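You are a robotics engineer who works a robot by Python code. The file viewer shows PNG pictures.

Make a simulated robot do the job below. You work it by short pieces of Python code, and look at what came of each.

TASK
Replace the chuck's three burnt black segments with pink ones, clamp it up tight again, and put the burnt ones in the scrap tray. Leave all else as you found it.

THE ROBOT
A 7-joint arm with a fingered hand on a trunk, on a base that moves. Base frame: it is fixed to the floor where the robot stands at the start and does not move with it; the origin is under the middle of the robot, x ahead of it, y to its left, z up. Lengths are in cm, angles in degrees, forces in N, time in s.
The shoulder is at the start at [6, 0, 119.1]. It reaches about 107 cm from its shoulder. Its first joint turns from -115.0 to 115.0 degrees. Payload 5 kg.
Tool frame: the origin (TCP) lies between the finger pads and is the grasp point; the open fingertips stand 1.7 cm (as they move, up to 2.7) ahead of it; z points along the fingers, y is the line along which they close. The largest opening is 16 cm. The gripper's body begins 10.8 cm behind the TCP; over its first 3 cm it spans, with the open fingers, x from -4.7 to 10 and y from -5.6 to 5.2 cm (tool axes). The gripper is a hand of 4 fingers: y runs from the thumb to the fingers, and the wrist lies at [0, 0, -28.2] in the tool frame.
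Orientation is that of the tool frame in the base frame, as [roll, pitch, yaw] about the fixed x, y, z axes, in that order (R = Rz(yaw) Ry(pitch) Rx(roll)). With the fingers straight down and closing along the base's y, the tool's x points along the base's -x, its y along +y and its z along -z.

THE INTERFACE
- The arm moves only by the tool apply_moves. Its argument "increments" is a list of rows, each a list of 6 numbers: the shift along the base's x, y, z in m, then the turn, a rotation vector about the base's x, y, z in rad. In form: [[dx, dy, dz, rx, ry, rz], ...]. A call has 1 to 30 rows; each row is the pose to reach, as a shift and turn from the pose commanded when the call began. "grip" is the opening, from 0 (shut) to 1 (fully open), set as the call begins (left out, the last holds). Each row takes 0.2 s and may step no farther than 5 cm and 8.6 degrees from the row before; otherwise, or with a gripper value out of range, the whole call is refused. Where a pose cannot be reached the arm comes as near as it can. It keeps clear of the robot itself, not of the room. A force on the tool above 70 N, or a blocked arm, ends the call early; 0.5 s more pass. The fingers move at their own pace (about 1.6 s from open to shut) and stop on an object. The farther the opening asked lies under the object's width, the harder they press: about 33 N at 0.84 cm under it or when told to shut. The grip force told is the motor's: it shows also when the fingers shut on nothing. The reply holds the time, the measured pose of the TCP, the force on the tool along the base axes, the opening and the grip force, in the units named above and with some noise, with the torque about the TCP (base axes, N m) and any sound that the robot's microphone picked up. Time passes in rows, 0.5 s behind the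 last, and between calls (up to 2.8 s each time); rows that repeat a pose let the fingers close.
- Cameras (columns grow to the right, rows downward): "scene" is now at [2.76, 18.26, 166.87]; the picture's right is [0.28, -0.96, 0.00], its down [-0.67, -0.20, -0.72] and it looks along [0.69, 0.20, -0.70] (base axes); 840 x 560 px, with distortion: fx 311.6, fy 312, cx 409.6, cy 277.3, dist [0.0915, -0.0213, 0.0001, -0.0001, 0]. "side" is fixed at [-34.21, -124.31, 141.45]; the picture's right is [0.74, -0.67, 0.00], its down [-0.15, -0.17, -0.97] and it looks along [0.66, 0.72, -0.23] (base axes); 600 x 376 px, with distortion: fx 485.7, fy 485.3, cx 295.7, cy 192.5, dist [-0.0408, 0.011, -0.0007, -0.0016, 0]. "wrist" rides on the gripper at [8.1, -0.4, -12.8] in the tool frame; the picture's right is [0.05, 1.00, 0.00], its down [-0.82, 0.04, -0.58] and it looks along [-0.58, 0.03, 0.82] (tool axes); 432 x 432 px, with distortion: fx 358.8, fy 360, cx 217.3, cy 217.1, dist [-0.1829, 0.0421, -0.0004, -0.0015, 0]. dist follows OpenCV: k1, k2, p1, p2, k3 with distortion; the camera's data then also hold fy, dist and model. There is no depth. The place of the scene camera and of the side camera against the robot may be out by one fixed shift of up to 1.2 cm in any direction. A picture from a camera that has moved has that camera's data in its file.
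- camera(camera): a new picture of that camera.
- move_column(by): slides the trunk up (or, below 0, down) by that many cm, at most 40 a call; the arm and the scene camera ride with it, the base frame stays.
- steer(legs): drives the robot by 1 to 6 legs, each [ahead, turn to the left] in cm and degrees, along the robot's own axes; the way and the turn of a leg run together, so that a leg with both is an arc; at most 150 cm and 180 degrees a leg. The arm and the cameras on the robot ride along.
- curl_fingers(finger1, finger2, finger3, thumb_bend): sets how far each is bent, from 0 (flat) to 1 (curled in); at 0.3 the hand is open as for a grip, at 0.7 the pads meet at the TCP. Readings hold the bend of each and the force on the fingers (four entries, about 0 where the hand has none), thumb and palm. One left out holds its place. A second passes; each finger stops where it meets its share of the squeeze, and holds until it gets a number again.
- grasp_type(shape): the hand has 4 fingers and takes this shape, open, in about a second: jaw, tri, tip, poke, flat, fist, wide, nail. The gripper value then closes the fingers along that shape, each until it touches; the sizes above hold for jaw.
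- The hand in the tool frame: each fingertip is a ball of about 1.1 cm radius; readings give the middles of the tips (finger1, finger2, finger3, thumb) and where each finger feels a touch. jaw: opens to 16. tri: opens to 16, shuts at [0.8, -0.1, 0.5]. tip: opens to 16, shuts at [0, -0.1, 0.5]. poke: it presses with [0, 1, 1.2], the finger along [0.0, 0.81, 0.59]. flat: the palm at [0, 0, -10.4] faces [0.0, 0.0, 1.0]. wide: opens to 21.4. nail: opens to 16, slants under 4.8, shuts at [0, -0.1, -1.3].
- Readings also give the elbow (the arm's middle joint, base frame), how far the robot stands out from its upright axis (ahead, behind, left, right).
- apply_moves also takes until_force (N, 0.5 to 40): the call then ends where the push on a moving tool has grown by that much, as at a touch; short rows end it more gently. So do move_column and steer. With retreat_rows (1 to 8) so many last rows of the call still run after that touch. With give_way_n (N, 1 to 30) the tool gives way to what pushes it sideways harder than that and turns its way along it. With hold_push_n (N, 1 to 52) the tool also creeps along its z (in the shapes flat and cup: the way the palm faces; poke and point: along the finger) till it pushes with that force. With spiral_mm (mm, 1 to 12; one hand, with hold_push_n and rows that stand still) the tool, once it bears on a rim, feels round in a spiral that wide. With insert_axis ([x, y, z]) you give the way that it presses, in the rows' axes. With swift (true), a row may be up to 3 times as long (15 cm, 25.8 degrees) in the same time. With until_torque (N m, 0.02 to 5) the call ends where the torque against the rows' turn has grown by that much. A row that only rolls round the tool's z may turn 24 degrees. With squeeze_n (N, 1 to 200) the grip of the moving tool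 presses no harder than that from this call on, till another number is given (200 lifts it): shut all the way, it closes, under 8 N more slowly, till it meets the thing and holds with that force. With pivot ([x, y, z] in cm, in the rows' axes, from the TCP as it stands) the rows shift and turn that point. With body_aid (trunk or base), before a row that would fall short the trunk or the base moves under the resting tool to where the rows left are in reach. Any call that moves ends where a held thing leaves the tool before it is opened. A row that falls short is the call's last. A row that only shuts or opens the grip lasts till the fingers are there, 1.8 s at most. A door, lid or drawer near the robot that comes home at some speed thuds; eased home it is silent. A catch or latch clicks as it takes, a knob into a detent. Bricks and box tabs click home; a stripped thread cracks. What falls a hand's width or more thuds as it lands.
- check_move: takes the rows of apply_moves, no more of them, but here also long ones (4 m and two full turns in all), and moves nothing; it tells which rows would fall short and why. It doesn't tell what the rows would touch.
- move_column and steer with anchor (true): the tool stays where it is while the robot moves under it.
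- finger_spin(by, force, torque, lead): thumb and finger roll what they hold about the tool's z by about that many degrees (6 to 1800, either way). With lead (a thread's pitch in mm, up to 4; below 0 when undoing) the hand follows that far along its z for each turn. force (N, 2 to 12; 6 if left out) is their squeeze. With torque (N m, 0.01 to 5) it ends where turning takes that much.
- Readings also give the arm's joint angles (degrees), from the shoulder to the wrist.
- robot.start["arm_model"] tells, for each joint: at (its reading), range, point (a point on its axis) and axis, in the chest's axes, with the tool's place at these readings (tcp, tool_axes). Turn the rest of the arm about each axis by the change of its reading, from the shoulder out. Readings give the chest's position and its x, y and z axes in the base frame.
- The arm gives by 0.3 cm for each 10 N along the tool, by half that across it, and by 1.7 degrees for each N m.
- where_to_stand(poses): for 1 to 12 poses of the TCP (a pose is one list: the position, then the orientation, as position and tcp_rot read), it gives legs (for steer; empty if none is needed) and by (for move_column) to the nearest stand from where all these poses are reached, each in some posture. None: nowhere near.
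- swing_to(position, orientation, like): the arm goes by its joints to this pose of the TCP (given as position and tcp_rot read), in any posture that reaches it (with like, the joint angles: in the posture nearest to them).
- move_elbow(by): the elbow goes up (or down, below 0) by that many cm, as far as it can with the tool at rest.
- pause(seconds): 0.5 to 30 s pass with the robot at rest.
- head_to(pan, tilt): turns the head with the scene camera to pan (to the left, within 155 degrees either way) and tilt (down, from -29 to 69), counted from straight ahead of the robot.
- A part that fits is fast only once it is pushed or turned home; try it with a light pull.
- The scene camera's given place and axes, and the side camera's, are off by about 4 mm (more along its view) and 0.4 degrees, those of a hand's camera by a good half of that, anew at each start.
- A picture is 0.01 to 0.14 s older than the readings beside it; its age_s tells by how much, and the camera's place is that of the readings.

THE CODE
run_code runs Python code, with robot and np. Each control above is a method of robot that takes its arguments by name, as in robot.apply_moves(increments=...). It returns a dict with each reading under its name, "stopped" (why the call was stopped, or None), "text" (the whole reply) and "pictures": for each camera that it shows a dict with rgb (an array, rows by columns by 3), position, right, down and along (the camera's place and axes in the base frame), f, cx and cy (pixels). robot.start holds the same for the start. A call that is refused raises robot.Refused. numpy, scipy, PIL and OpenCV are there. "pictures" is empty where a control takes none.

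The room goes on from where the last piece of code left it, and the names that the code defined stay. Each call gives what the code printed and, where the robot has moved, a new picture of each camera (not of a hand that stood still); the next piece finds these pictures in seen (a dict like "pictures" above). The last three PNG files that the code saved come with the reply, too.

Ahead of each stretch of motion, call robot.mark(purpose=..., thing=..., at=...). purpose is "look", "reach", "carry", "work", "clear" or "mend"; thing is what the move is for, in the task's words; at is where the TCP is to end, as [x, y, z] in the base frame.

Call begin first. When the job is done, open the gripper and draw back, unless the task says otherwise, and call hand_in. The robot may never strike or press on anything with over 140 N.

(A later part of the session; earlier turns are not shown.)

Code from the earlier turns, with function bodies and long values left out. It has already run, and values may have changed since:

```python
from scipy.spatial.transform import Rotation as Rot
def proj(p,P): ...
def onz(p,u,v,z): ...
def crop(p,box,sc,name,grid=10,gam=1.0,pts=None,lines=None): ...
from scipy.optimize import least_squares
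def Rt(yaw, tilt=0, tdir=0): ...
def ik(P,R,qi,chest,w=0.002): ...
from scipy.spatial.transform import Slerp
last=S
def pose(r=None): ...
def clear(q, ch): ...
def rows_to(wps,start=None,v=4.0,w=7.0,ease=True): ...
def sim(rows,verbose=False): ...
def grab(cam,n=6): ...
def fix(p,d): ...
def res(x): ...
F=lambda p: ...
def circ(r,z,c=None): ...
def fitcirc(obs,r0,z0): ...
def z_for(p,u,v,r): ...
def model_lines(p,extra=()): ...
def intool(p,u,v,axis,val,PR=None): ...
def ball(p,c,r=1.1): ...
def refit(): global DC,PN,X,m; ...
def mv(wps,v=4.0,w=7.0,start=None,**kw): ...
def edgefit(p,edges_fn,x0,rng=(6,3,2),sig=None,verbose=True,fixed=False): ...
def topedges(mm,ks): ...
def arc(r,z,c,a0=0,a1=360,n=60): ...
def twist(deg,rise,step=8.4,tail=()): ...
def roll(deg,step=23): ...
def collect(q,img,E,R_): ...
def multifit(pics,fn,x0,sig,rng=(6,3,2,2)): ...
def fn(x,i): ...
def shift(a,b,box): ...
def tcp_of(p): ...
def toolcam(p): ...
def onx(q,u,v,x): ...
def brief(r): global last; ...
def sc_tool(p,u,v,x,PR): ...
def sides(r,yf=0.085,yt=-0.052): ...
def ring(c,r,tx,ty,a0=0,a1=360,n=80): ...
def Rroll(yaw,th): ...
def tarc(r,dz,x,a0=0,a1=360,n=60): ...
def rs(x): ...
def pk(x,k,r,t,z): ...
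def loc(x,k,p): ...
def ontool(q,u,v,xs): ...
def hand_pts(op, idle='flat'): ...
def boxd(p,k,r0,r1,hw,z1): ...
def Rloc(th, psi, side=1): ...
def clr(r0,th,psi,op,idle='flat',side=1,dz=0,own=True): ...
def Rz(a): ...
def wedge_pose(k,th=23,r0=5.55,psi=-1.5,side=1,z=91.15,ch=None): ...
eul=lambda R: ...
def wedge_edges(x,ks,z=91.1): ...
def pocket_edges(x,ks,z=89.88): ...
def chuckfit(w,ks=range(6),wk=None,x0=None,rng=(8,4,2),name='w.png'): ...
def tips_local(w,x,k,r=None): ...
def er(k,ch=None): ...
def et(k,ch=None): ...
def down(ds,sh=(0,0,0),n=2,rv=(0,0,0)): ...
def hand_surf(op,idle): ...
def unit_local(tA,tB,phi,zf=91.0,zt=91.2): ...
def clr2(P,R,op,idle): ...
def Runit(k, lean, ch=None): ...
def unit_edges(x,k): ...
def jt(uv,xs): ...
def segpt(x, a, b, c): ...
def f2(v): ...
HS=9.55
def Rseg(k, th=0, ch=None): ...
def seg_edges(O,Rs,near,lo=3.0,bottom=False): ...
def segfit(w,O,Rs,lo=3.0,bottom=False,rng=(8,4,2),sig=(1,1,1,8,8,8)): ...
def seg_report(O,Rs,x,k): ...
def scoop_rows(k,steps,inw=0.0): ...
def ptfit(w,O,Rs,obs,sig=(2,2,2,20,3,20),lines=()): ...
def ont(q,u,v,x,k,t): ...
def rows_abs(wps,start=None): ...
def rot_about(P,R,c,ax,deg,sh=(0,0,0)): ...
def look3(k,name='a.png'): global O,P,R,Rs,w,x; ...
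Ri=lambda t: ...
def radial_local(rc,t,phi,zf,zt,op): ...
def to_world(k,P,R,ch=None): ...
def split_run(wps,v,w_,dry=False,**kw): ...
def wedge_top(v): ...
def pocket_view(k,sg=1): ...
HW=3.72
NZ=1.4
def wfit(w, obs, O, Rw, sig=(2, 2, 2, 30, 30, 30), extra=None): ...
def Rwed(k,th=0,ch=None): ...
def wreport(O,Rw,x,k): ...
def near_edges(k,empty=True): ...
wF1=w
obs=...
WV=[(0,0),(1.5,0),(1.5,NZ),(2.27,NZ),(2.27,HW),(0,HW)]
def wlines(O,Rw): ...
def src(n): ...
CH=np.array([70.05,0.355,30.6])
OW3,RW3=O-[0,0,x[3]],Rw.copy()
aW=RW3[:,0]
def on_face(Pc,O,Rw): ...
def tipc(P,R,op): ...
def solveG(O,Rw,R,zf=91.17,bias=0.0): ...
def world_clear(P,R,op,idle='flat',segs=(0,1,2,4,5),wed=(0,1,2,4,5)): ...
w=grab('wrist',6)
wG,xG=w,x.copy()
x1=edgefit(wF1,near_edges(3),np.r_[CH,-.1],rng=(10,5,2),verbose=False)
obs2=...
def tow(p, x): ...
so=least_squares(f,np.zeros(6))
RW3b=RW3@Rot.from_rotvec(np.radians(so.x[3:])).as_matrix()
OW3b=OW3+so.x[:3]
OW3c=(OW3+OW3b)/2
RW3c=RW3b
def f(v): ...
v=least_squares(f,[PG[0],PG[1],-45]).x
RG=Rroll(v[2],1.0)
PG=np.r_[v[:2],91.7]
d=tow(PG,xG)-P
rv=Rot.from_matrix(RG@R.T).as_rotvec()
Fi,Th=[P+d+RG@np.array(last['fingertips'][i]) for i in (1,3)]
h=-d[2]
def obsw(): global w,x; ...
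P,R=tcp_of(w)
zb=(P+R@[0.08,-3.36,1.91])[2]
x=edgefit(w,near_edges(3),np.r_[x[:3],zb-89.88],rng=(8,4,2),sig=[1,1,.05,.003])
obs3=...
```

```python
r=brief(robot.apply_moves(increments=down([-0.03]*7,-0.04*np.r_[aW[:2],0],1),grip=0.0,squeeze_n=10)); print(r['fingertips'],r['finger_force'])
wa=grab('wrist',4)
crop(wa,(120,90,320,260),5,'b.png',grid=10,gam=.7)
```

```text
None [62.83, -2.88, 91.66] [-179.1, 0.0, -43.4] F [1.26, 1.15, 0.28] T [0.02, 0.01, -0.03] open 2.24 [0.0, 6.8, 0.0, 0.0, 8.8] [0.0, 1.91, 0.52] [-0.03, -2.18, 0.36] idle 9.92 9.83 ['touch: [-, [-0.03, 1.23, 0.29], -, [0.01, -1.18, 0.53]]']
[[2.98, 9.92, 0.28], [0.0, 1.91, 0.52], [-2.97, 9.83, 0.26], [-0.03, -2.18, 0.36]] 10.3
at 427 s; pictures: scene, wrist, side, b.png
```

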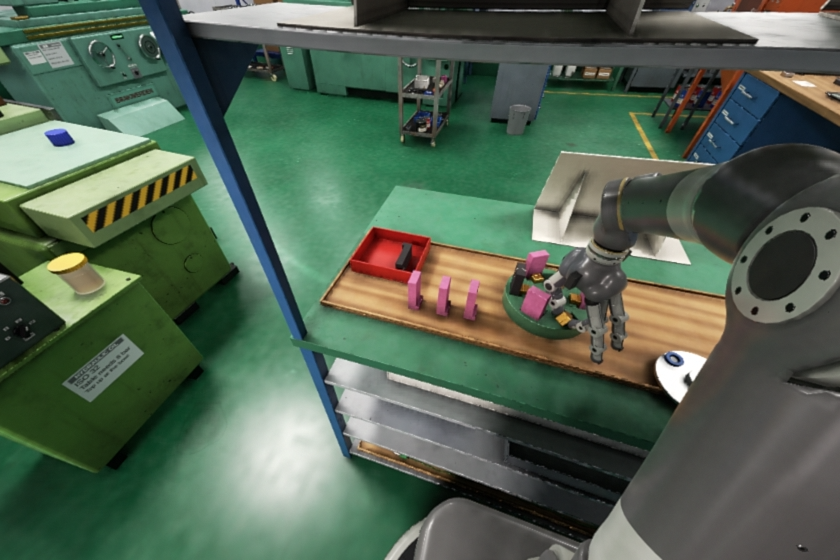

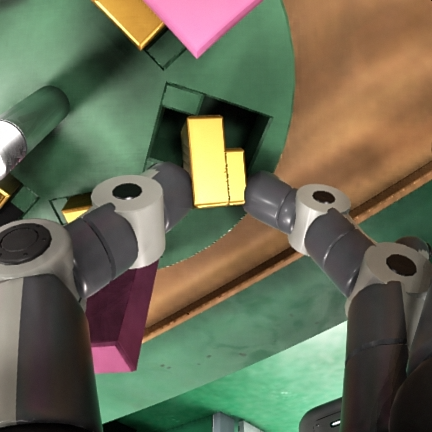

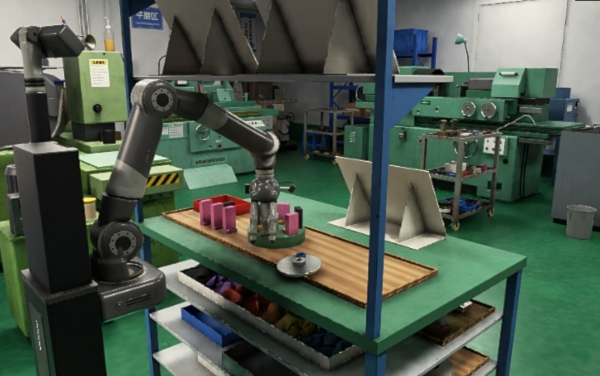

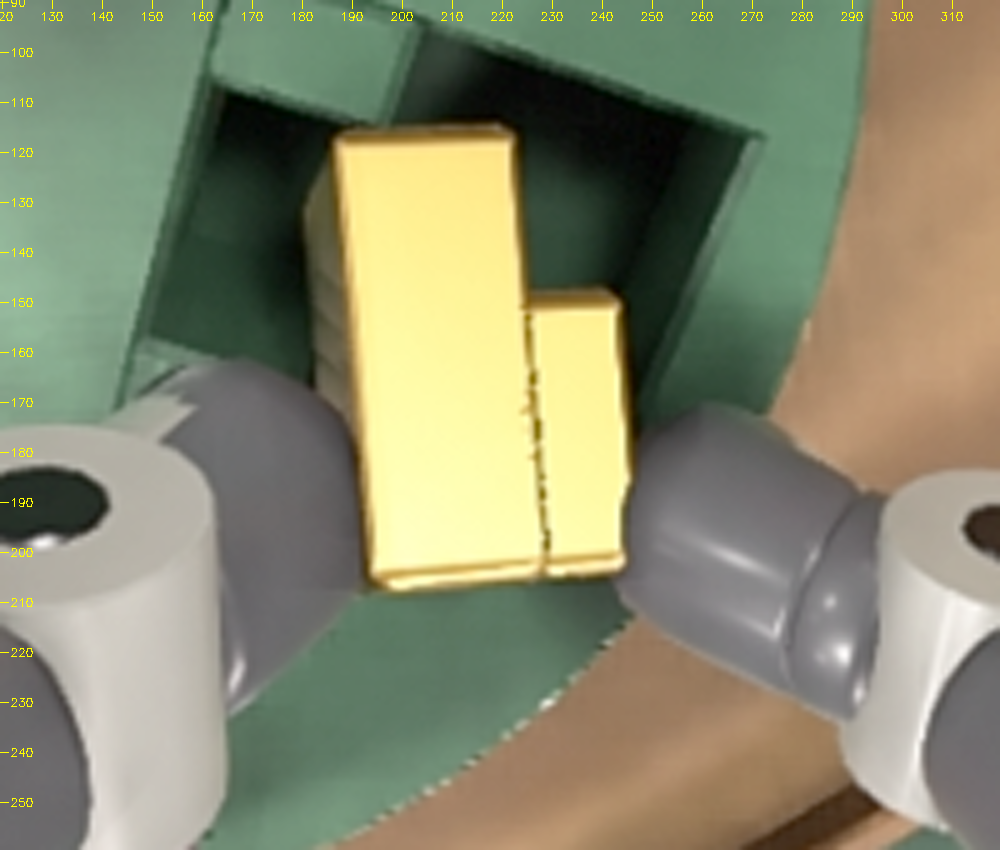

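```python
P,R=tcp_of(wa)
obs4=[((0,1.2,HW),(194,207)),((2.27,1.2,HW),(246,203.5)),((0,1.2,0),(186.3,115.7)),((1.5,1.2,0),(222.5,114.3)),((1.5,1.2,NZ),(224.5,148)),((2.27,1.2,NZ),(243.7,147.5)),((0,-1.2,0),(180,130))]
O,Rw=wfit(wa,obs4,tow(OW3c,x),RW3c,sig=(2,2,.1,3,3,3))
print([on_face(P+R@np.array(last['fingertips'][i]),O,Rw) for i in (1,3)])
Wt,Rwt=R.T@(O-P),R.T@Rw
print([j['range'] for j in robot.start['arm_model']['joints']] if 'joints' in robot.start['arm_model'] else robot.start['arm_model'])
def Rup(az,res=0,inw=0):
    a=np.array([np.cos(np.radians(az)),np.sin(np.radians(az)),0]); b=np.array([-a[1],a[0],0])
    return Rot.from_rotvec(a*np.radians(res)).as_matrix()@Rot.from_rotvec(-b*np.radians(inw)).as_matrix()@np.c_[a,b,[0,0,1]]
def rest(O_xy,Rw_,z=85.85):
    V=np.array([[a,b,c] for a,c in WV for b in(1.2,-1.2)])@Rw_.T; return np.r_[O_xy,z-V[:,2].min()]
qn=np.array(last['joint angles'],float); chest=np.array(last['chest position'])
for az,spot in((227,(73,-18)),(205,(74,-19)),(190,(75,-19)),(175,(75,-20))):
    Rw_=Rup(az,12,2); RP=Rw_@Rwt.T; PP=rest(spot,Rw_)-RP@Wt
    q,e=ik(PP,RP,qn,chest); print(az,PP.round(1),np.round(eul(RP)),q.round(0),round(e,2),round(clear(q,chest),1),world_clear(PP,RP,2.3,'sq'),(PP+RP@[10,0,-12.8]).round(1))
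```

```text
res [-0.4 -0.5  0.7 -1.1  0.5  0.6 -0.3  1.   0.3  0.3 -1.2  0.1  0.4 -0.8]
[array([2.99, 0.82, 3.3 ]), array([-1.04,  0.19,  2.94])]
{'at': [5.58, 0.71, -32.19, 116.48, -20.3, 74.04, -148.55], 'range': [[-112.0, 112.0], [-18.0, 155.0], [-147.0, 147.0], [2.0, 147.0], [-164.0, 164.0], [-164.0, 164.0], [-172.0, 172.0]], 'point': [[6.0, 0.0, -9.99], [6.0, 0.0, 0.01], [6.14, -0.01, 11.61], [9.6, -2.47, 38.65], [19.87, -10.44, 36.44], [38.63, -25.08, 24.28], [38.63, -25.09, 17.28]], 'axis': [[0.0, 0.0, -1.0], [0.0973, 0.9953, 0.0], [0.0123, -0.0012, 0.9999], [0.6125, 0.7904, -0.0066], [0.702, -0.5477, -0.4552], [0.7393, 0.4504, -0.5006], [0.0004, -0.0015, -1.0]], 'slides': [False, False, False, False, False, False, False], 'tcp': [38.64, -25.13, -3.9], 'tool_axes': [[-1.0, 0.001, -0.0004], [0.001, 1.0, -0.0015], [0.0004, -0.0015, -1.0]]}
227 [ 72.5 -18.8  89.6] [165.  44. -45.] [ 21.  63.   6.  37. -74. 164.  39.] 5.7 22.0 {'seg': np.float64(7.0), 'wed': np.float64(9.21), 'stud': np.float64(15.32), 'body': np.float64(6.0), 'board': np.float64(1.81), 'disc': np.float64(3.39)} [ 86.  -27.6  91.5]
205 [ 73.3 -19.5  89.6] [165.  44. -67.] [ 32.  67.  25.  32. -74. 164.  64.] 4.26 24.4 {'seg': np.float64(8.62), 'wed': np.float64(10.87), 'stud': np.float64(17.01), 'body': np.float64(7.66), 'board': np.float64(1.81), 'disc': np.float64(1.81)} [ 82.5 -32.8  91.5]
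190 [ 74.2 -19.3  89.6] [165.  44. -82.] [ 35.  72.  34.  26. -74. 164.  79.] 2.12 26.8 {'seg': np.float64(9.31), 'wed': np.float64(11.58), 'stud': np.float64(17.65), 'body': np.float64(8.3), 'board': np.float64(1.81), 'disc': np.float64(1.49)} [ 79.6 -34.5  91.5]
175 [ 74.1 -20.1  89.6] [165.  44. -97.] [ 34.  67.  11.  31. -36. 149.  96.] 0.01 24.8 {'seg': np.float64(8.93), 'wed': np.float64(11.36), 'stud': np.float64(17.31), 'body': np.float64(8.53), 'board': np.float64(1.81), 'disc': np.float64(0.95)} [ 75.5 -36.2  91.5]
at 427 s; pictures: none, as the robot has not moved
```

```python
def wpick(O,Rw,th=27,a=1.0,dc=0.7):
    R=Rw@Rloc(th,0,1); return O+Rw@[a,0,HW-dc]-R@np.array([0,-0.09,0.5]),R
P0,R0=pose()
for az,spot in((175,(71,-18.5)),(165,(71,-18.5)),(155,(71,-18.5)),(145,(70,-19)),(155,(68,-18))):
    Rw_=Rup(az,13,1); RP=Rw_@Rwt.T; PP=rest(spot,Rw_)-RP@Wt
    sl=Slerp([0,1],Rot.from_matrix([R0,RP]))
    wps=[(P0+[0,0,2.5],R0),(np.array([61.0,-7.0,94.6]),R0),(np.array([63,-14,94.6]),sl(.25).as_matrix()),(PP+[-1,.5,3.2],sl(.85).as_matrix()),(PP+[0,0,1.8],RP)]
    rows=rows_to(wps,v=1.8,w=6); print(az,spot,np.round(eul(RP))); sim(rows)
    cs=[world_clear(P0+100*np.array(a[:3]),Rot.from_rotvec(a[3:]).as_matrix()@R0,2.3,'sq') for a in rows[2:]]+[world_clear(PP,RP,2.3,'sq'),world_clear(PP,RP,3.6)]
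    print('   path',{k:float(min(c[k] for c in cs)) for k in cs[0]})
    Pq,Rq=wpick(np.r_[spot,85.85],Rup(az)); q,e=ik(Pq,Rq,qn,chest); c1,c2=world_clear(Pq,Rq,3.6),world_clear(Pq,Rq,2.4,'sq')
    print('   pick',q.round(0),round(e,2),{k:float(min(c1[k],c2[k])) for k in c1})
```

```text
175 (71, -18.5) [166.  43. -96.]
n 18 end q [ 31.  53.  -1.  54. -18. 134.  98.] max err 0.0 min shelf gap 6.0
   path {'seg': 1.13, 'wed': 3.75, 'stud': 3.32, 'body': 2.79, 'board': 1.73, 'disc': -1.15}
   pick [ 37.  15.  17. 114.  -1.  30.  61.] 0.0 {'seg': 2.02, 'wed': 4.99, 'stud': 10.31, 'body': 3.2, 'board': 0.56, 'disc': 1.08}
165 (71, -18.5) [ 166.   43. -106.]
n 19 end q [ 31.  48.  -4.  64.  -5. 122. 109.] max err 0.0 min shelf gap 6.0
   path {'seg': 1.2, 'wed': 3.73, 'stud': 3.31, 'body': 2.79, 'board': 1.73, 'disc': -0.18}
   pick [ 27.  14.  10. 114.  -9.  29.  81.] 0.0 {'seg': 1.31, 'wed': 4.16, 'stud': 9.61, 'body': 2.82, 'board': 0.56, 'disc': -0.48}
155 (71, -18.5) [ 166.   43. -116.]
n 20 end q [ 31.  43.  -6.  73.   5. 111. 118.] max err 0.0 min shelf gap 6.0
   path {'seg': 1.27, 'wed': 3.73, 'stud': 3.31, 'body': 2.79, 'board': 1.73, 'disc': 1.03}
   pick [ 18.  14.   3. 114. -19.  29. 101.] 0.0 {'seg': 0.96, 'wed': 3.86, 'stud': 9.09, 'body': 2.66, 'board': 0.56, 'disc': -1.3}
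145 (70, -19) [ 166.   43. -126.]
n 21 end q [ 31.  38.  -8.  83.  14. 102. 125.] max err 0.0 min shelf gap 6.1
   path {'seg': 1.26, 'wed': 3.74, 'stud': 3.31, 'body': 2.79, 'board': 1.73, 'disc': 1.23}
   pick [ 11.  14.  -3. 115. -27.  32. 118.] 0.0 {'seg': 1.34, 'wed': 4.25, 'stud': 9.47, 'body': 2.83, 'board': 0.56, 'disc': -2.54}
155 (68, -18) [ 166.   43. -116.]
n 20 end q [ 32.  39.  -7.  80.   6. 109. 117.] max err 0.0 min shelf gap 6.0
   path {'seg': 1.27, 'wed': 3.73, 'stud': 3.31, 'body': 2.79, 'board': 1.73, 'disc': 0.92}
   pick [ 18.  10.   2. 119. -18.  28. 101.] 0.0 {'seg': 0.95, 'wed': 3.95, 'stud': 9.16, 'body': 2.58, 'board': 0.56, 'disc': -2.89}
at 427 s; pictures: none, as the robot has not moved
```

```python
az,spot=160,(75,-19.5)
Rw_=Rup(az,13,1); RP=Rw_@Rwt.T; PP=rest(spot,Rw_)-RP@Wt
P0,R0=pose(); sl=Slerp([0,1],Rot.from_matrix([R0,RP])); inw=-0.06*np.r_[aW[:2],0]
first=[(P0+inw+[0,0,h],R0) for h in (0.15,0.5,1.1,1.8,2.4)]
wps=[(np.array([61.4,-6.0,94.5]),R0),(np.array([62,-10.5,94.8]),sl(.12).as_matrix()),(np.array([66,-15.5,94.8]),sl(.4).as_matrix()),(PP+[-1.5,.7,3.0],sl(.85).as_matrix()),(PP+[0,0,1.6],RP)]
rr=rows_to(wps,start=first[-1],v=1.7,w=6); ab=first+[(first[-1][0]+100*np.array(a[:3]),Rot.from_rotvec(a[3:]).as_matrix()@R0) for a in rr]
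rows=rows_abs(ab); sim(rows)
cs=[world_clear(p,R_,2.3,'sq') for p,R_ in ab[4:]]+[world_clear(PP,RP,2.3,'sq'),world_clear(PP,RP,3.6)]
mins={k:float(min(c[k] for c in cs)) for k in cs[0]}; print('path',mins)
Pq,Rq=wpick(np.r_[spot,85.85],Rup(az)); c1,c2=world_clear(Pq,Rq,3.6),world_clear(Pq,Rq,2.4,'sq'); print('pick',{k:float(min(c1[k],c2[k])) for k in c1})
print(robot.check_move(increments=rows)['text'])
if min(mins.values())>0.7 and len(rows)<=30:
    robot.mark(purpose='carry',thing='brass wedge of the near pocket, to stand it on the board',at=[float(a) for a in PP])
    r=brief(robot.apply_moves(increments=rows)); print(r['fingertips'],r['joint angles'])
    w=grab('wrist',4); crop(w,(120,90,320,260),5,'b.png',grid=10,gam=.7)
```

```text
n 24 end q [ 31.  53.  -4.  55.  -2. 122. 116.] max err 0.0 min shelf gap 5.9
path {'seg': 0.77, 'wed': 2.62, 'stud': 2.48, 'body': 2.47, 'board': 1.73, 'disc': 0.95}
pick {'seg': 2.21, 'wed': 5.17, 'stud': 10.58, 'body': 3.43, 'board': 0.56, 'disc': 2.3}
every row is in reach
fingertips at the last pose, as now bent (base frame): [[63.7, -19.1, 90.6], [72.1, -18.5, 91.2], [65.4, -15.1, 94.7], [76.1, -19.4, 90.5]]
None [74.06, -19.42, 91.25] [166.1, 42.9, -110.8] F [0.0, -0.6, -1.5] T [0.01, -0.01, -0.01] open 2.23 [0.0, 7.6, 0.0, 0.1, 7.7] [0.0, 1.91, 0.52] [-0.01, -2.06, 0.49] idle 9.58 9.67 ['touch: [-, [-0.05, 1.12, 0.42], -, [-0.02, -1.08, 0.55]]']
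[[3.05, 9.58, 0.41], [0.0, 1.91, 0.52], [-3.0, 9.67, 0.43], [-0.01, -2.06, 0.49]] [30.3, 52.9, -5.8, 55.0, -1.9, 123.4, 114.4]
at 432 s; pictures: scene, wrist, side, b.png
```

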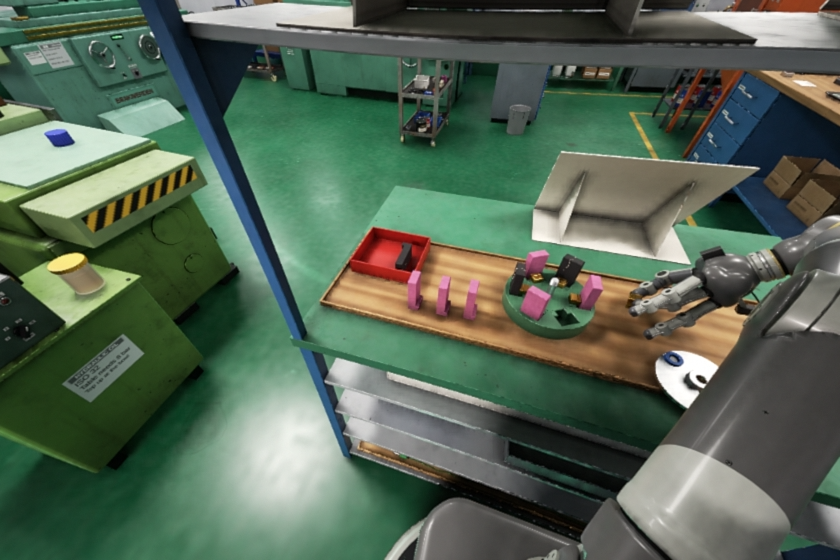

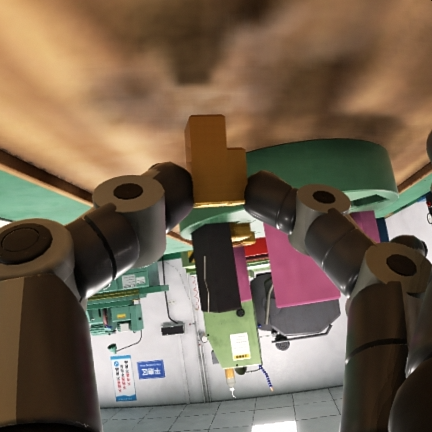

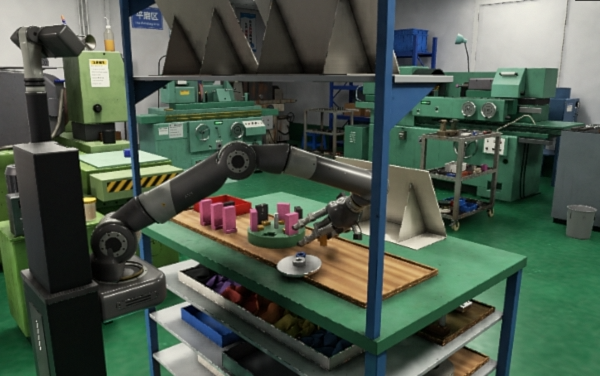

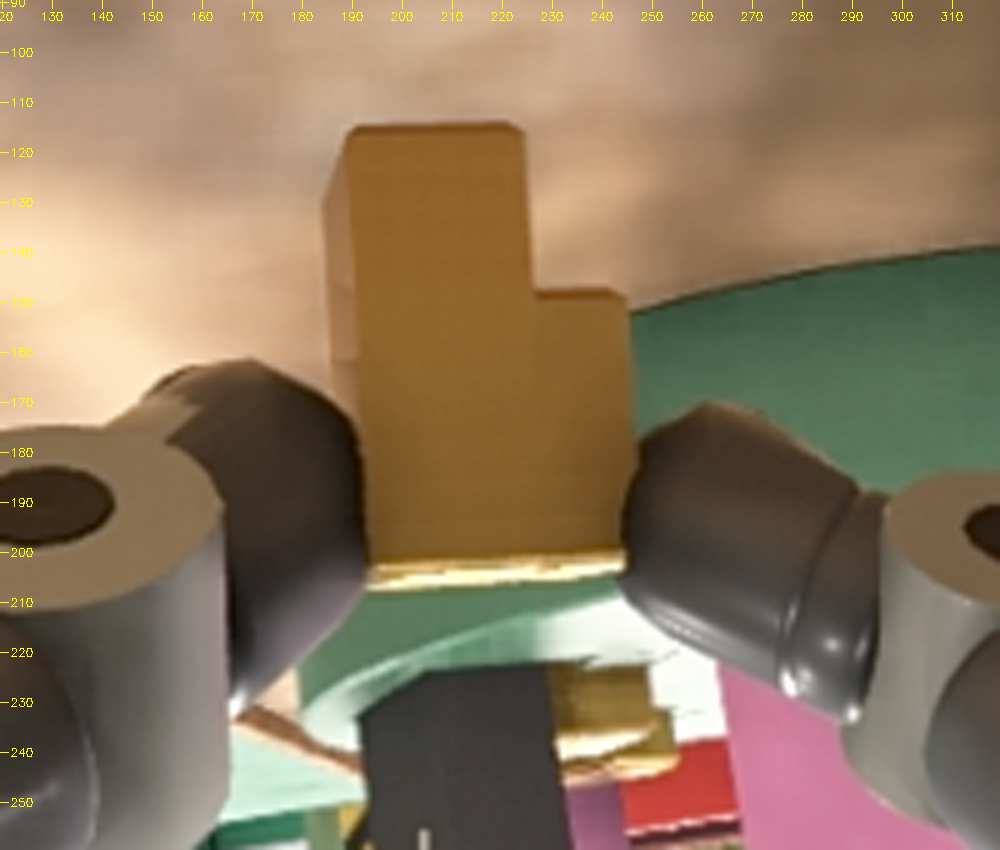

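```python
P,R=tcp_of(w)
obs5=[((0,1.2,HW),(193.5,207.2)),((2.27,1.2,HW),(246,204.3)),((0,1.2,0),(189,115.2)),((1.5,1.2,0),(224.5,114.2)),((1.5,1.2,NZ),(226.3,147.7)),((2.27,1.2,NZ),(245.3,147.3)),((0,-1.2,0),(184,130))]
O,Rw=wfit(w,obs5,P+R@Wt,R@Rwt,sig=(.3,.3,.3,3,3,3)); Wt,Rwt=R.T@(O-P),R.T@Rw
print('up axis',Rw[:,2].round(3))
Rw_=Rup(az,6,1); RP=Rw_@Rwt.T; PP=rest(spot,Rw_)-RP@Wt; print(PP,eul(RP),world_clear(PP,RP,2.3,'sq'),(PP+RP@[10,0,-12.8]).round(1))
d=PP-P; rv=Rot.from_matrix(RP@R.T).as_rotvec(); h=-d[2]; print(d.round(2),np.degrees(rv).round(1))
rows=down([0.1,0.35,0.7,h-.6,h-.35,h-.15,h,h+.15,h+.3,h+.45,h+.6],np.r_[d[:2],0],3,rv); sim(rows)
r=brief(robot.apply_moves(increments=rows,until_force=2.5))
w=grab('wrist',3); crop(w,(120,60,320,260),4,'b.png',grid=10,gam=.7)
```

```text
res [-0.5 -0.9  1.5 -0.5 -0.4 -0.   0.1  0.8  0.1  0.6 -0.8  0.7 -0.2 -0.7]
up axis [0.118 0.178 0.977]
[ 73.98  -19.446  89.372] [169.2544073141119, 49.0330483117472, -110.44177747165101] {'seg': np.float64(5.96), 'wed': np.float64(8.34), 'stud': np.float64(14.32), 'body': np.float64(5.51), 'board': np.float64(0.99), 'disc': np.float64(1.26)} [ 70.6 -35.3  90.1]
[ 0.05 -0.28 -1.72] [ 4.8 -4.1 -1.9]
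n 11 end q [ 33.  54.  -5.  59.   5. 119. 112.] max err 0.0 min shelf gap 15.9
stopped in row 9: the force on the tool changed by as much as was asked; the commanded pose now lies on the row's line, as far along as the tool got [74.1, -19.72, 89.45] [169.0, 49.3, -110.8] F [-0.7, 0.0, -0.8] T [-0.01, 0.01, -0.01] open 2.23 [0.1, 7.7, 0.1, 0.0, 7.9] [0.0, 1.91, 0.52] [-0.01, -2.06, 0.49] idle 9.58 9.67 ['touch: [-, [0.03, 1.32, 0.39], -, [-0.08, -1.03, 0.44]]']
at 435 s; pictures: scene, wrist, side, b.png
```

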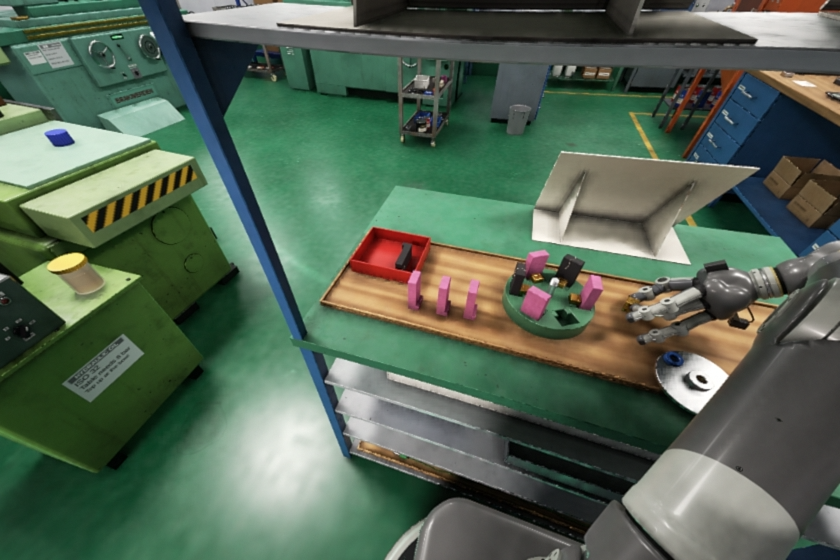

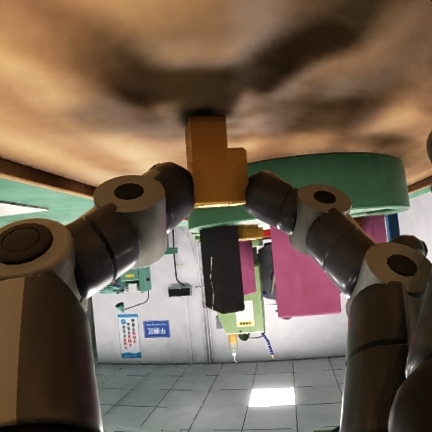

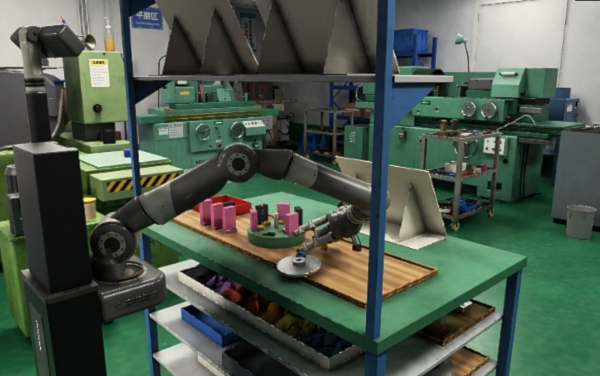

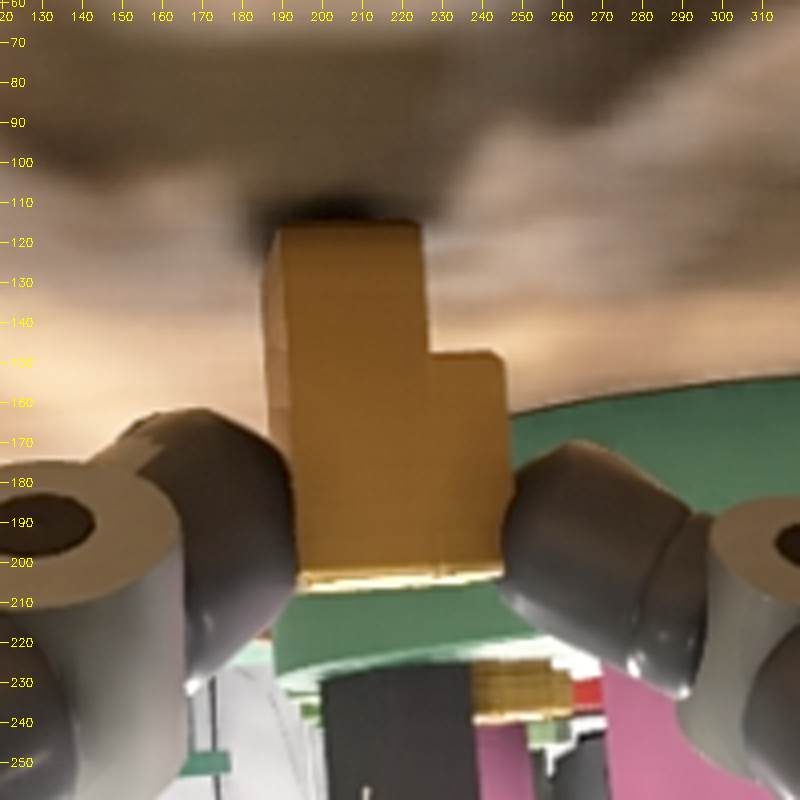

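```python
P0,R0=pose()
robot.mark(purpose='clear',thing='brass wedge standing on the board',at=[float(P0[0]),float(P0[1]),93.0])
r=brief(robot.apply_moves(increments=down([0,0,0,0,-0.3,-1.0,-2.2,-3.4]),grip=0.27))
w=grab('wrist',3); wK=w; crop(w,(100,20,340,260),3.5,'b.png',grid=20,gam=.7)
S3=np.array([62.3,18.15,85.85]); RS=Rt(-90)
PSP=np.array([S3[0],S3[1],94.4])
robot.mark(purpose='reach',thing='first pink spare segment',at=[float(a) for a in PSP])
P0,R0=pose(); sl=Slerp([0,1],Rot.from_matrix([R0,RS]))
wps=[(np.array([72.5,-17.5,99.5]),sl(.35).as_matrix()),(np.array([70,-10,101.8]),sl(.7).as_matrix()),(np.array([65,8,101.5]),RS),(PSP+[0,0,5.5],RS)]
rows=rows_to(wps,v=3.2,w=6); sim(rows)
cs=[world_clear(P0+100*np.array(a[:3]),Rot.from_rotvec(a[3:]).as_matrix()@R0,5.5) for a in rows]; mins={k:float(min(c[k] for c in cs)) for k in cs[0]}; print(mins)
if min(mins.values())>1:
    r=brief(robot.apply_moves(increments=rows,grip=0.37)); print(r['joint angles'])
    w=grab('wrist',5); crop(w,(0,0,432,432),2,'a.png',grid=20,gam=.8)
```

```text
None [74.02, -19.51, 92.83] [169.0, 49.1, -110.8] F [0.5, 0.3, -1.1] T [0.04, -0.01, -0.02] open 4.38 [0.0, 0.0, 0.0, 0.0, 0.1] [-0.01, 3.18, 0.56] [-0.02, -3.43, 0.36] idle 12.48 12.22 []
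n 18 end q [-32.  15. -14.  93. -22.  87. 172.] max err 0.0 min shelf gap 3.0
{'seg': 2.74, 'wed': 8.84, 'stud': 4.59, 'body': 7.96, 'board': 5.74, 'disc': 3.64}
None [62.27, 18.01, 99.92] [-179.9, 0.1, -90.3] F [-0.1, -0.2, 0.0] T [-0.01, -0.01, 0.01] open 5.86 [0.0, 0.0, 0.0, 0.0, 0.1] [0.04, 3.99, 0.68] [0.01, -4.24, 0.36] idle 12.48 12.22 []
[-30.7, 14.4, -12.5, 92.7, -22.1, 86.9, 172.4]
at 441 s; pictures: scene, wrist, side, b.png, a.png
```

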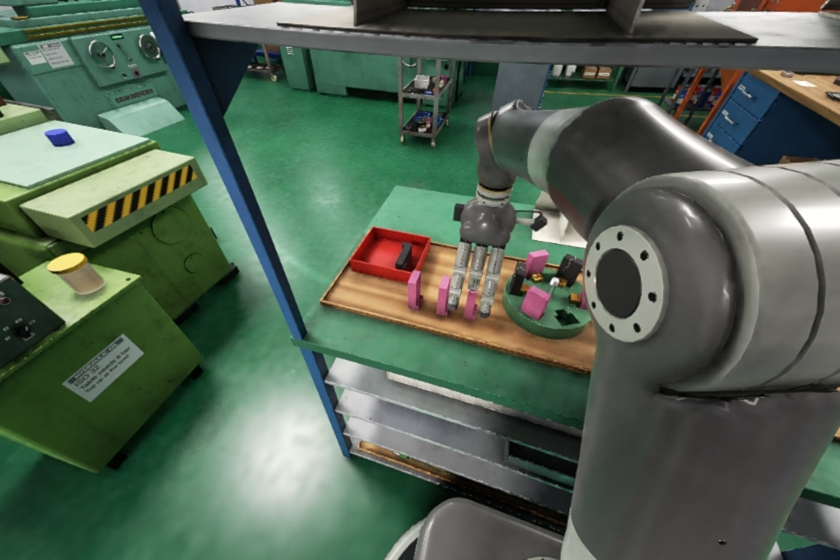

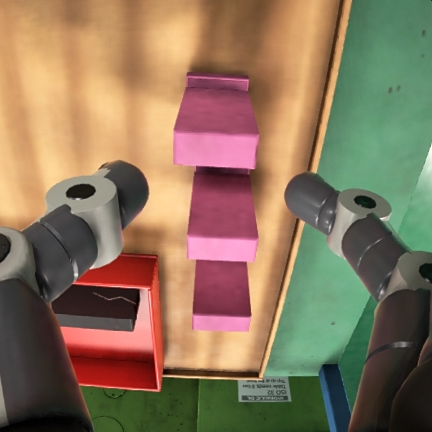

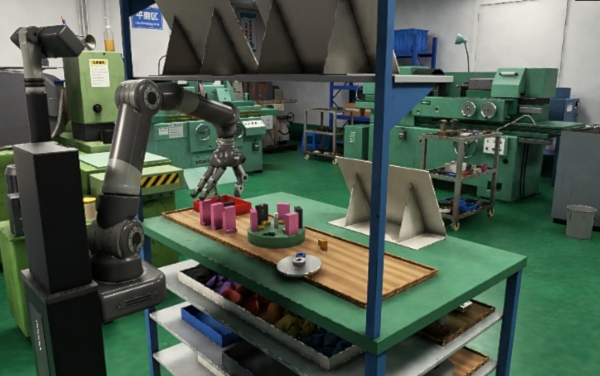

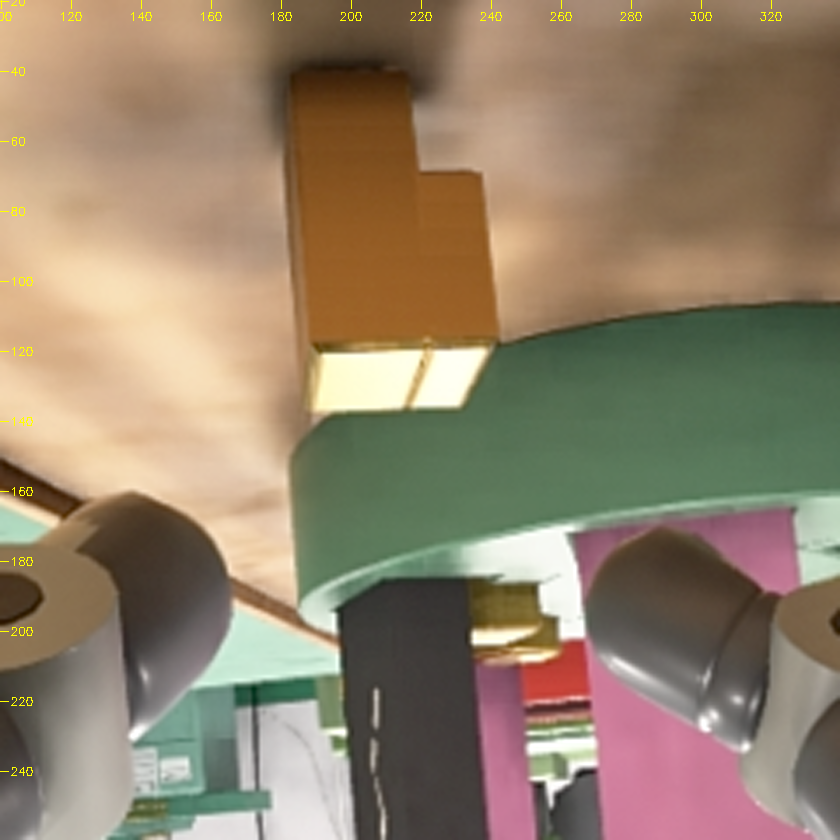

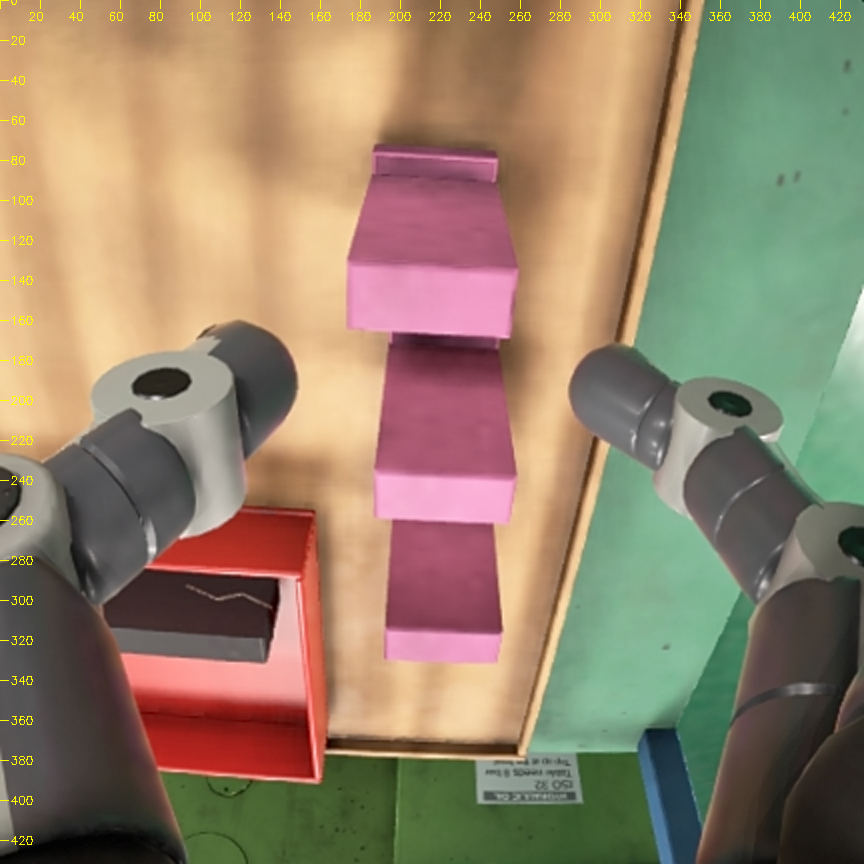

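```python
def segE(O,Rs,toe=True,lo=3.0):
    p=lambda a,b,c:O+Rs@np.array([a,b,c])
    E=[(p(1,2.2,HS),p(1,-2.2,HS)),(p(-1,2.2,HS),p(-1,-2.2,HS))]+[(p(1,b,HS),p(-1,b,HS)) for b in(2.2,-2.2)]+[(p(1,b,lo),p(1,b,HS)) for b in(2.2,-2.2)]
    if toe: E+=[(p(1.75,2.2,0),p(1.75,-2.2,0))]+[(p(1.75,b,1.4),p(1,b,1.4)) for b in(2.2,-2.2)]
    return E
def Rsp(az): 
    a=np.array([np.cos(np.radians(az)),np.sin(np.radians(az)),0]); return np.c_[a,[-a[1],a[0],0],[0,0,1]]
def spfit(w,v0,toe=True,lo=3.0,rng=(10,4,2)):
    return edgefit(w,lambda v:segE(v[:3],Rsp(v[3]),toe,lo),v0,rng=rng,sig=[2,2,1,10])
q=F(w); SP={}
for nm,uv,toe,lo in((3,(215.5,149),True,3),(2,(222,248.5),False,4),(1,(221.5,322),False,5)):
    c=onz(q,*uv,95.4); SP[nm]=spfit(w,np.r_[c[:2],85.85,-90],toe,lo)
P,R=tcp_of(w); print(P,eul(R)); wS=w
crop(w,(140,50,300,350),3.3,'a.png',grid=20,gam=.8,lines=[proj(q,np.array(e)) for v in SP.values() for e in segE(v[:3],Rsp(v[3]))])
```

```text
edgefit [ 62.353  17.971  86.023 -91.916] n 66 / 72 med 0.42
edgefit [ 61.612  24.88   85.761 -88.745] n 47 / 48 med 0.5
edgefit [ 61.254  32.518  85.654 -87.901] n 48 / 48 med 0.36
[62.288 18.129 99.955] [-179.94641607476495, 0.033881961006976685, -90.25179484763781]
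at 441 s; pictures: a.png
```

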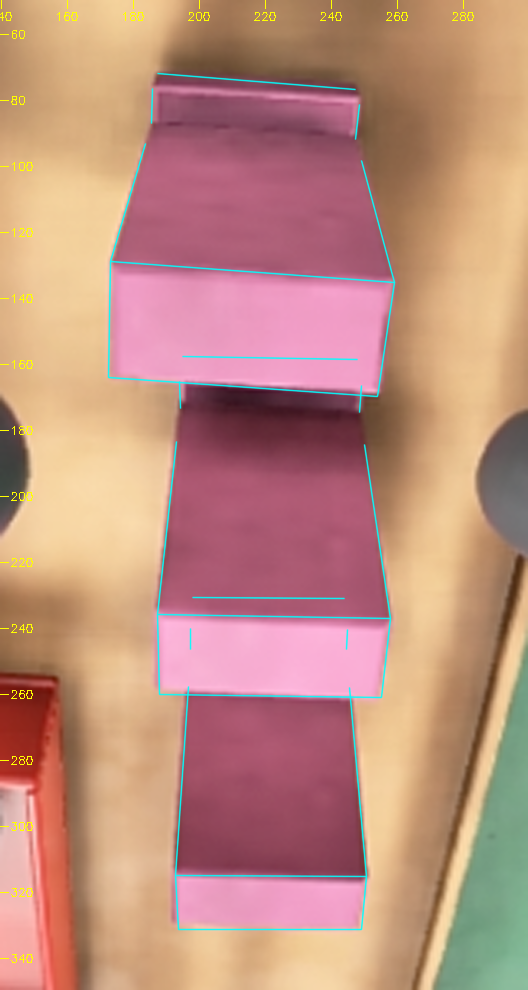

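```python
def sptfit(w,obs,O,Rs,sig=(2,2,2,3,3,10)):
    q=F(w); M=O+Rs@[0,0,8.0]
    def pp(v):
        R_=Rs@Rot.from_rotvec(np.radians(v[3:])).as_matrix(); return M+v[:3]-R_@[0,0,8.0],R_
    def f(v):
        O_,R_=pp(v); return np.r_[np.concatenate([proj(q,(O_+R_@np.array(p))[None])[0]-uv for p,uv in obs]),v/np.array(sig)]
    so=least_squares(f,np.zeros(6)); print('res',np.round(so.fun[:-6],1)); return pp(so.x)
O,Rs=sptfit(w,[((1,2.2,HS),(173.5,130.3)),((1,-2.2,HS),(259,133.7)),((-1,2.2,HS),(173.7,164.3)),((-1,-2.2,HS),(255.7,169)),((1.75,2.2,1.4),(186.3,75.5)),((1.75,-2.2,1.4),(248.9,79))],SP[3][:3],Rsp(-90),sig=(2,2,.2,.1,.1,10))
print(O,np.degrees(np.arctan2(Rs[1,0],Rs[0,0])))
tgt=O+Rs@[0.05,0,HS-1.6]-R@np.array([0,-0.03,0.5]); d=tgt-P; h=-d[2]; print(d)
rows=down([0.3,1.1,2.3,3.6,h-.9,h-.25,h,h],np.r_[d[:2],0],2)
r=brief(robot.apply_moves(increments=rows,grip=0.34))
w=grab('wrist',3); P,R=tcp_of(w); v=spfit(w,np.r_[O,-90.5],rng=(6,3,2)); print('segment top centre in tool',(R.T@(v[:3]+[0,0,HS]-P)).round(2))
c=R.T@(v[:3]+[0,0,HS]-P); d=R@np.array([c[0]+0.05,c[1]+0.03,0]); d[2]=0
if np.linalg.norm(d)<0.5:
    r=brief(robot.apply_moves(increments=down([0]*7,d,1),grip=0.0,squeeze_n=20)); print(r['fingertips'])
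w=grab('wrist',4); crop(w,(100,40,340,300),3.5,'a.png',grid=20,gam=.8)
```

```text
res [-0.2 -1.   0.7 -0.1  0.   0.3 -0.1 -0.5 -0.6  1.  -0.   0.9]
[62.303 17.91  86.096] -90.47646491857907
[-0.014 -0.264 -5.409]
None [62.36, 17.94, 94.55] [-179.9, 0.1, -90.3] F [0.3, 0.5, -0.7] T [-0.02, 0.0, -0.03] open 5.44 [0.1, 0.1, 0.1, 0.0, 0.0] [0.11, 3.69, 0.59] [0.03, -3.88, 0.45] idle 12.48 12.48 []
edgefit [ 62.328  18.123  85.745 -91.989] n 67 / 72 med 0.29
segment top centre in tool [-0.02 -0.06 -0.94]
None [62.24, 17.91, 94.47] [-179.9, 0.1, -90.3] F [-0.29, -0.33, 0.06] T [0.01, 0.0, -0.04] open 4.0 [0.0, 18.5, 0.0, 0.0, 18.4] [0.03, 2.95, 0.59] [-0.04, -3.12, 0.28] idle 9.92 9.93 ['touch: [-, [0.0, 2.29, 0.57], -, [0.04, -2.18, 0.34]]']
[[2.97, 9.92, 0.3], [0.03, 2.95, 0.59], [-2.96, 9.93, 0.24], [-0.04, -3.12, 0.28]]
at 446 s; pictures: scene, wrist, side, a.png
```

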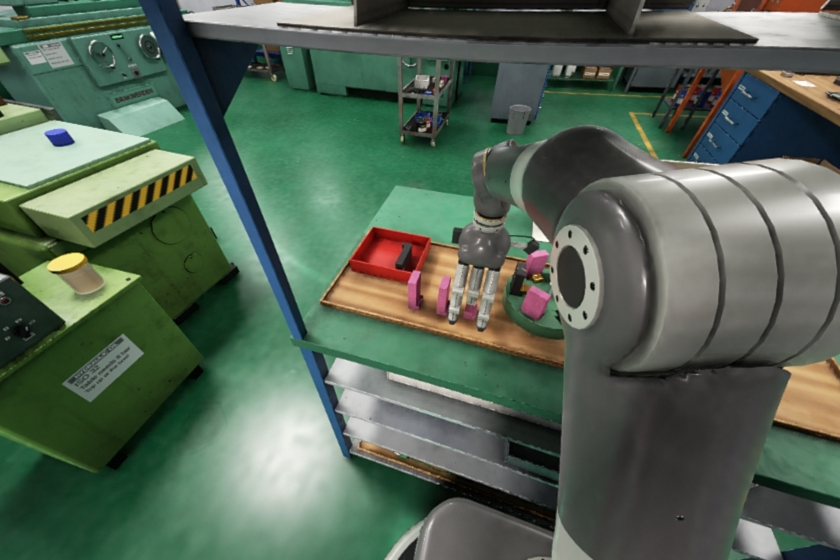

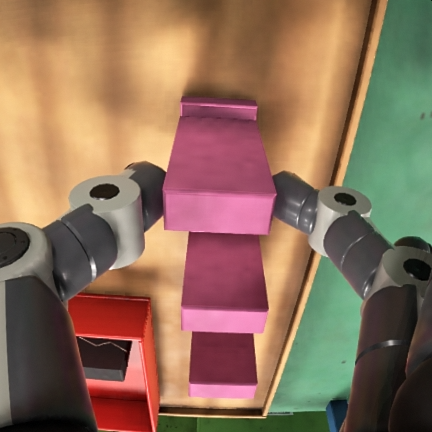

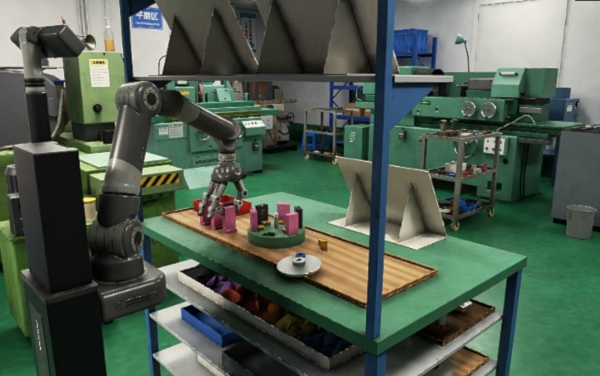

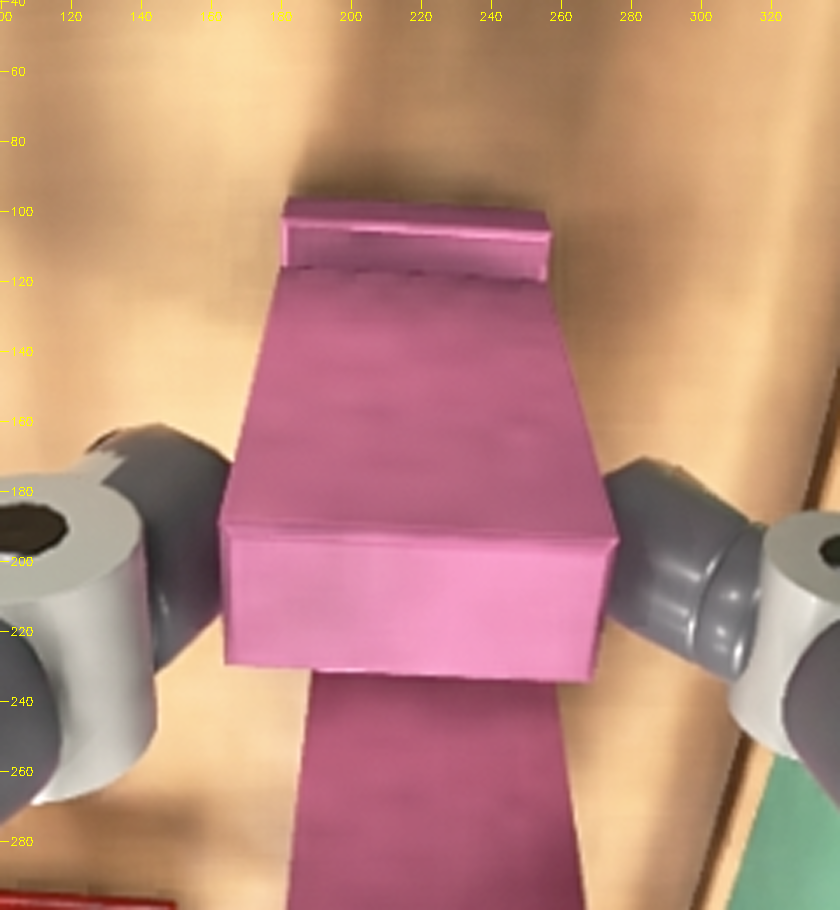

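```python
P,R=tcp_of(w)
SOBS=lambda a,b,c,d,e,f,g,h:[((1,2.2,HS),a),((1,-2.2,HS),b),((-1,2.2,HS),c),((-1,-2.2,HS),d),((1.75,2.2,1.4),e),((1.75,-2.2,1.4),f),((1.75,2.2,0),g),((1.75,-2.2,0),h)]
O,Rs=sptfit(w,SOBS((162.3,189),(276,193.5),(163.7,229.7),(269,235),(180,101.5),(257.3,105.7),(182,96),(255.7,99.7)),np.r_[v[:2],85.85],Rsp(-90.5),sig=(2,2,.3,.5,.5,10))
St,Rst=R.T@(O-P),R.T@Rs; print(St.round(2),Rst.round(3))
def seg_target(k,z,x=None,r0=8.05):
    x=np.r_[CH,0] if x is None else x
    Rt_=Rseg(k,0,x)@Rst.T; return pk(x,k,r0,0,z+x[3])-Rt_@St,Rt_
PT,RT=seg_target(3,90.7); print(PT,eul(RT))
def seg_clear(P,R,segs=(0,1,2,4,5),wed=(0,1,2,4,5)):
    g=np.array([[a,b,c] for a in(-1,0,1,1.75) for b in np.linspace(-2.2,2.2,7) for c in((0,1.4) if a>1 else (0,3,6))])
    pw=P+(St+g@Rst.T)@R.T; p=(pw-[CH[0],CH[1],0])@Rz(CH[2])
    d=np.c_[np.hypot(p[:,0],p[:,1])-10.15,p[:,2]-89.85]
    return np.array([min(boxd(p,k,6.92,8.92,2.2,96.95).min() for k in segs),min(boxd(p,k,4.6,6.87,1.2,91.05).min() for k in wed),(np.linalg.norm(np.maximum(d,0),axis=1)+np.minimum(d.max(1),0)).min()])
def abs_of(rows):
    P0,R0=pose(); return [(P0+100*np.array(a[:3]),Rot.from_rotvec(a[3:]).as_matrix()@R0) for a in rows]
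P0,R0=pose()
wps=[(P0+[0,0,1.5],R0),(np.array([59.5,14,99.2]),Rt(-75)),(np.array([56.8,7,99.9]),Rt(-40)),(np.array([56.6,0,99.9]),Rt(-5)),(np.array([59.3,-4.3,99.9]),Rt(22)),(PT,RT)]
rows=rows_to(wps,v=2.2,w=7.5); sim(rows); ab=abs_of(rows)
sc_=np.min([seg_clear(*a) for a in ab],0); cs=[world_clear(*a,4.2,'sq') for a in ab]; mins={k:float(min(c[k] for c in cs)) for k in cs[0]}; print(sc_,mins)
if sc_.min()>0.6 and min(mins.values())>0.6:
    robot.mark(purpose='carry',thing='first pink segment into the near pocket',at=[float(PT[0]),float(PT[1]),96.0])
    r=brief(robot.apply_moves(increments=rows+[rows[-1]])); print(r['joint angles'])
    w=grab('wrist',5); crop(w,(0,0,432,432),2,'a.png',grid=20,gam=.8); crop(w,(150,60,290,160),7,'b.png',grid=10,gam=.7)
```

```text
res [-0.4 -0.5  0.2  0.1 -0.1  0.3  0.1 -0.6  0.1  1.1  0.4  0.9  0.2 -0.6
 -0.3 -0.4]
[0.04 0.09 8.44] [[ 1.     0.005 -0.01 ]
 [ 0.005 -1.     0.002]
 [-0.01  -0.002 -1.   ]]
[63.11  -3.631 99.135] [179.90991428236183, 0.5893222850893675, 30.87976657679576]
n 21 end q [-20.  13. -28.  98. -19.  85.  25.] max err 0.0 min shelf gap 4.0
[2.373 3.156 0.85 ] {'seg': 1.24, 'wed': 7.32, 'stud': 7.28, 'body': 7.59, 'board': 7.64, 'disc': 10.8}
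None [63.2, -3.64, 99.1] [179.9, 0.4, 31.0] F [0.0, 0.1, -1.9] T [0.01, -0.04, -0.01] open 4.0 [0.0, 18.3, 0.0, 0.0, 18.3] [0.03, 2.95, 0.59] [-0.04, -3.12, 0.28] idle 9.92 9.93 ['touch: [-, [-0.01, 2.18, 0.59], -, [-0.04, -2.23, 0.4]]']
[-16.5, 12.4, -23.9, 97.5, -19.7, 84.8, 26.0]
at 451 s; pictures: scene, wrist, side, a.png, b.png
```

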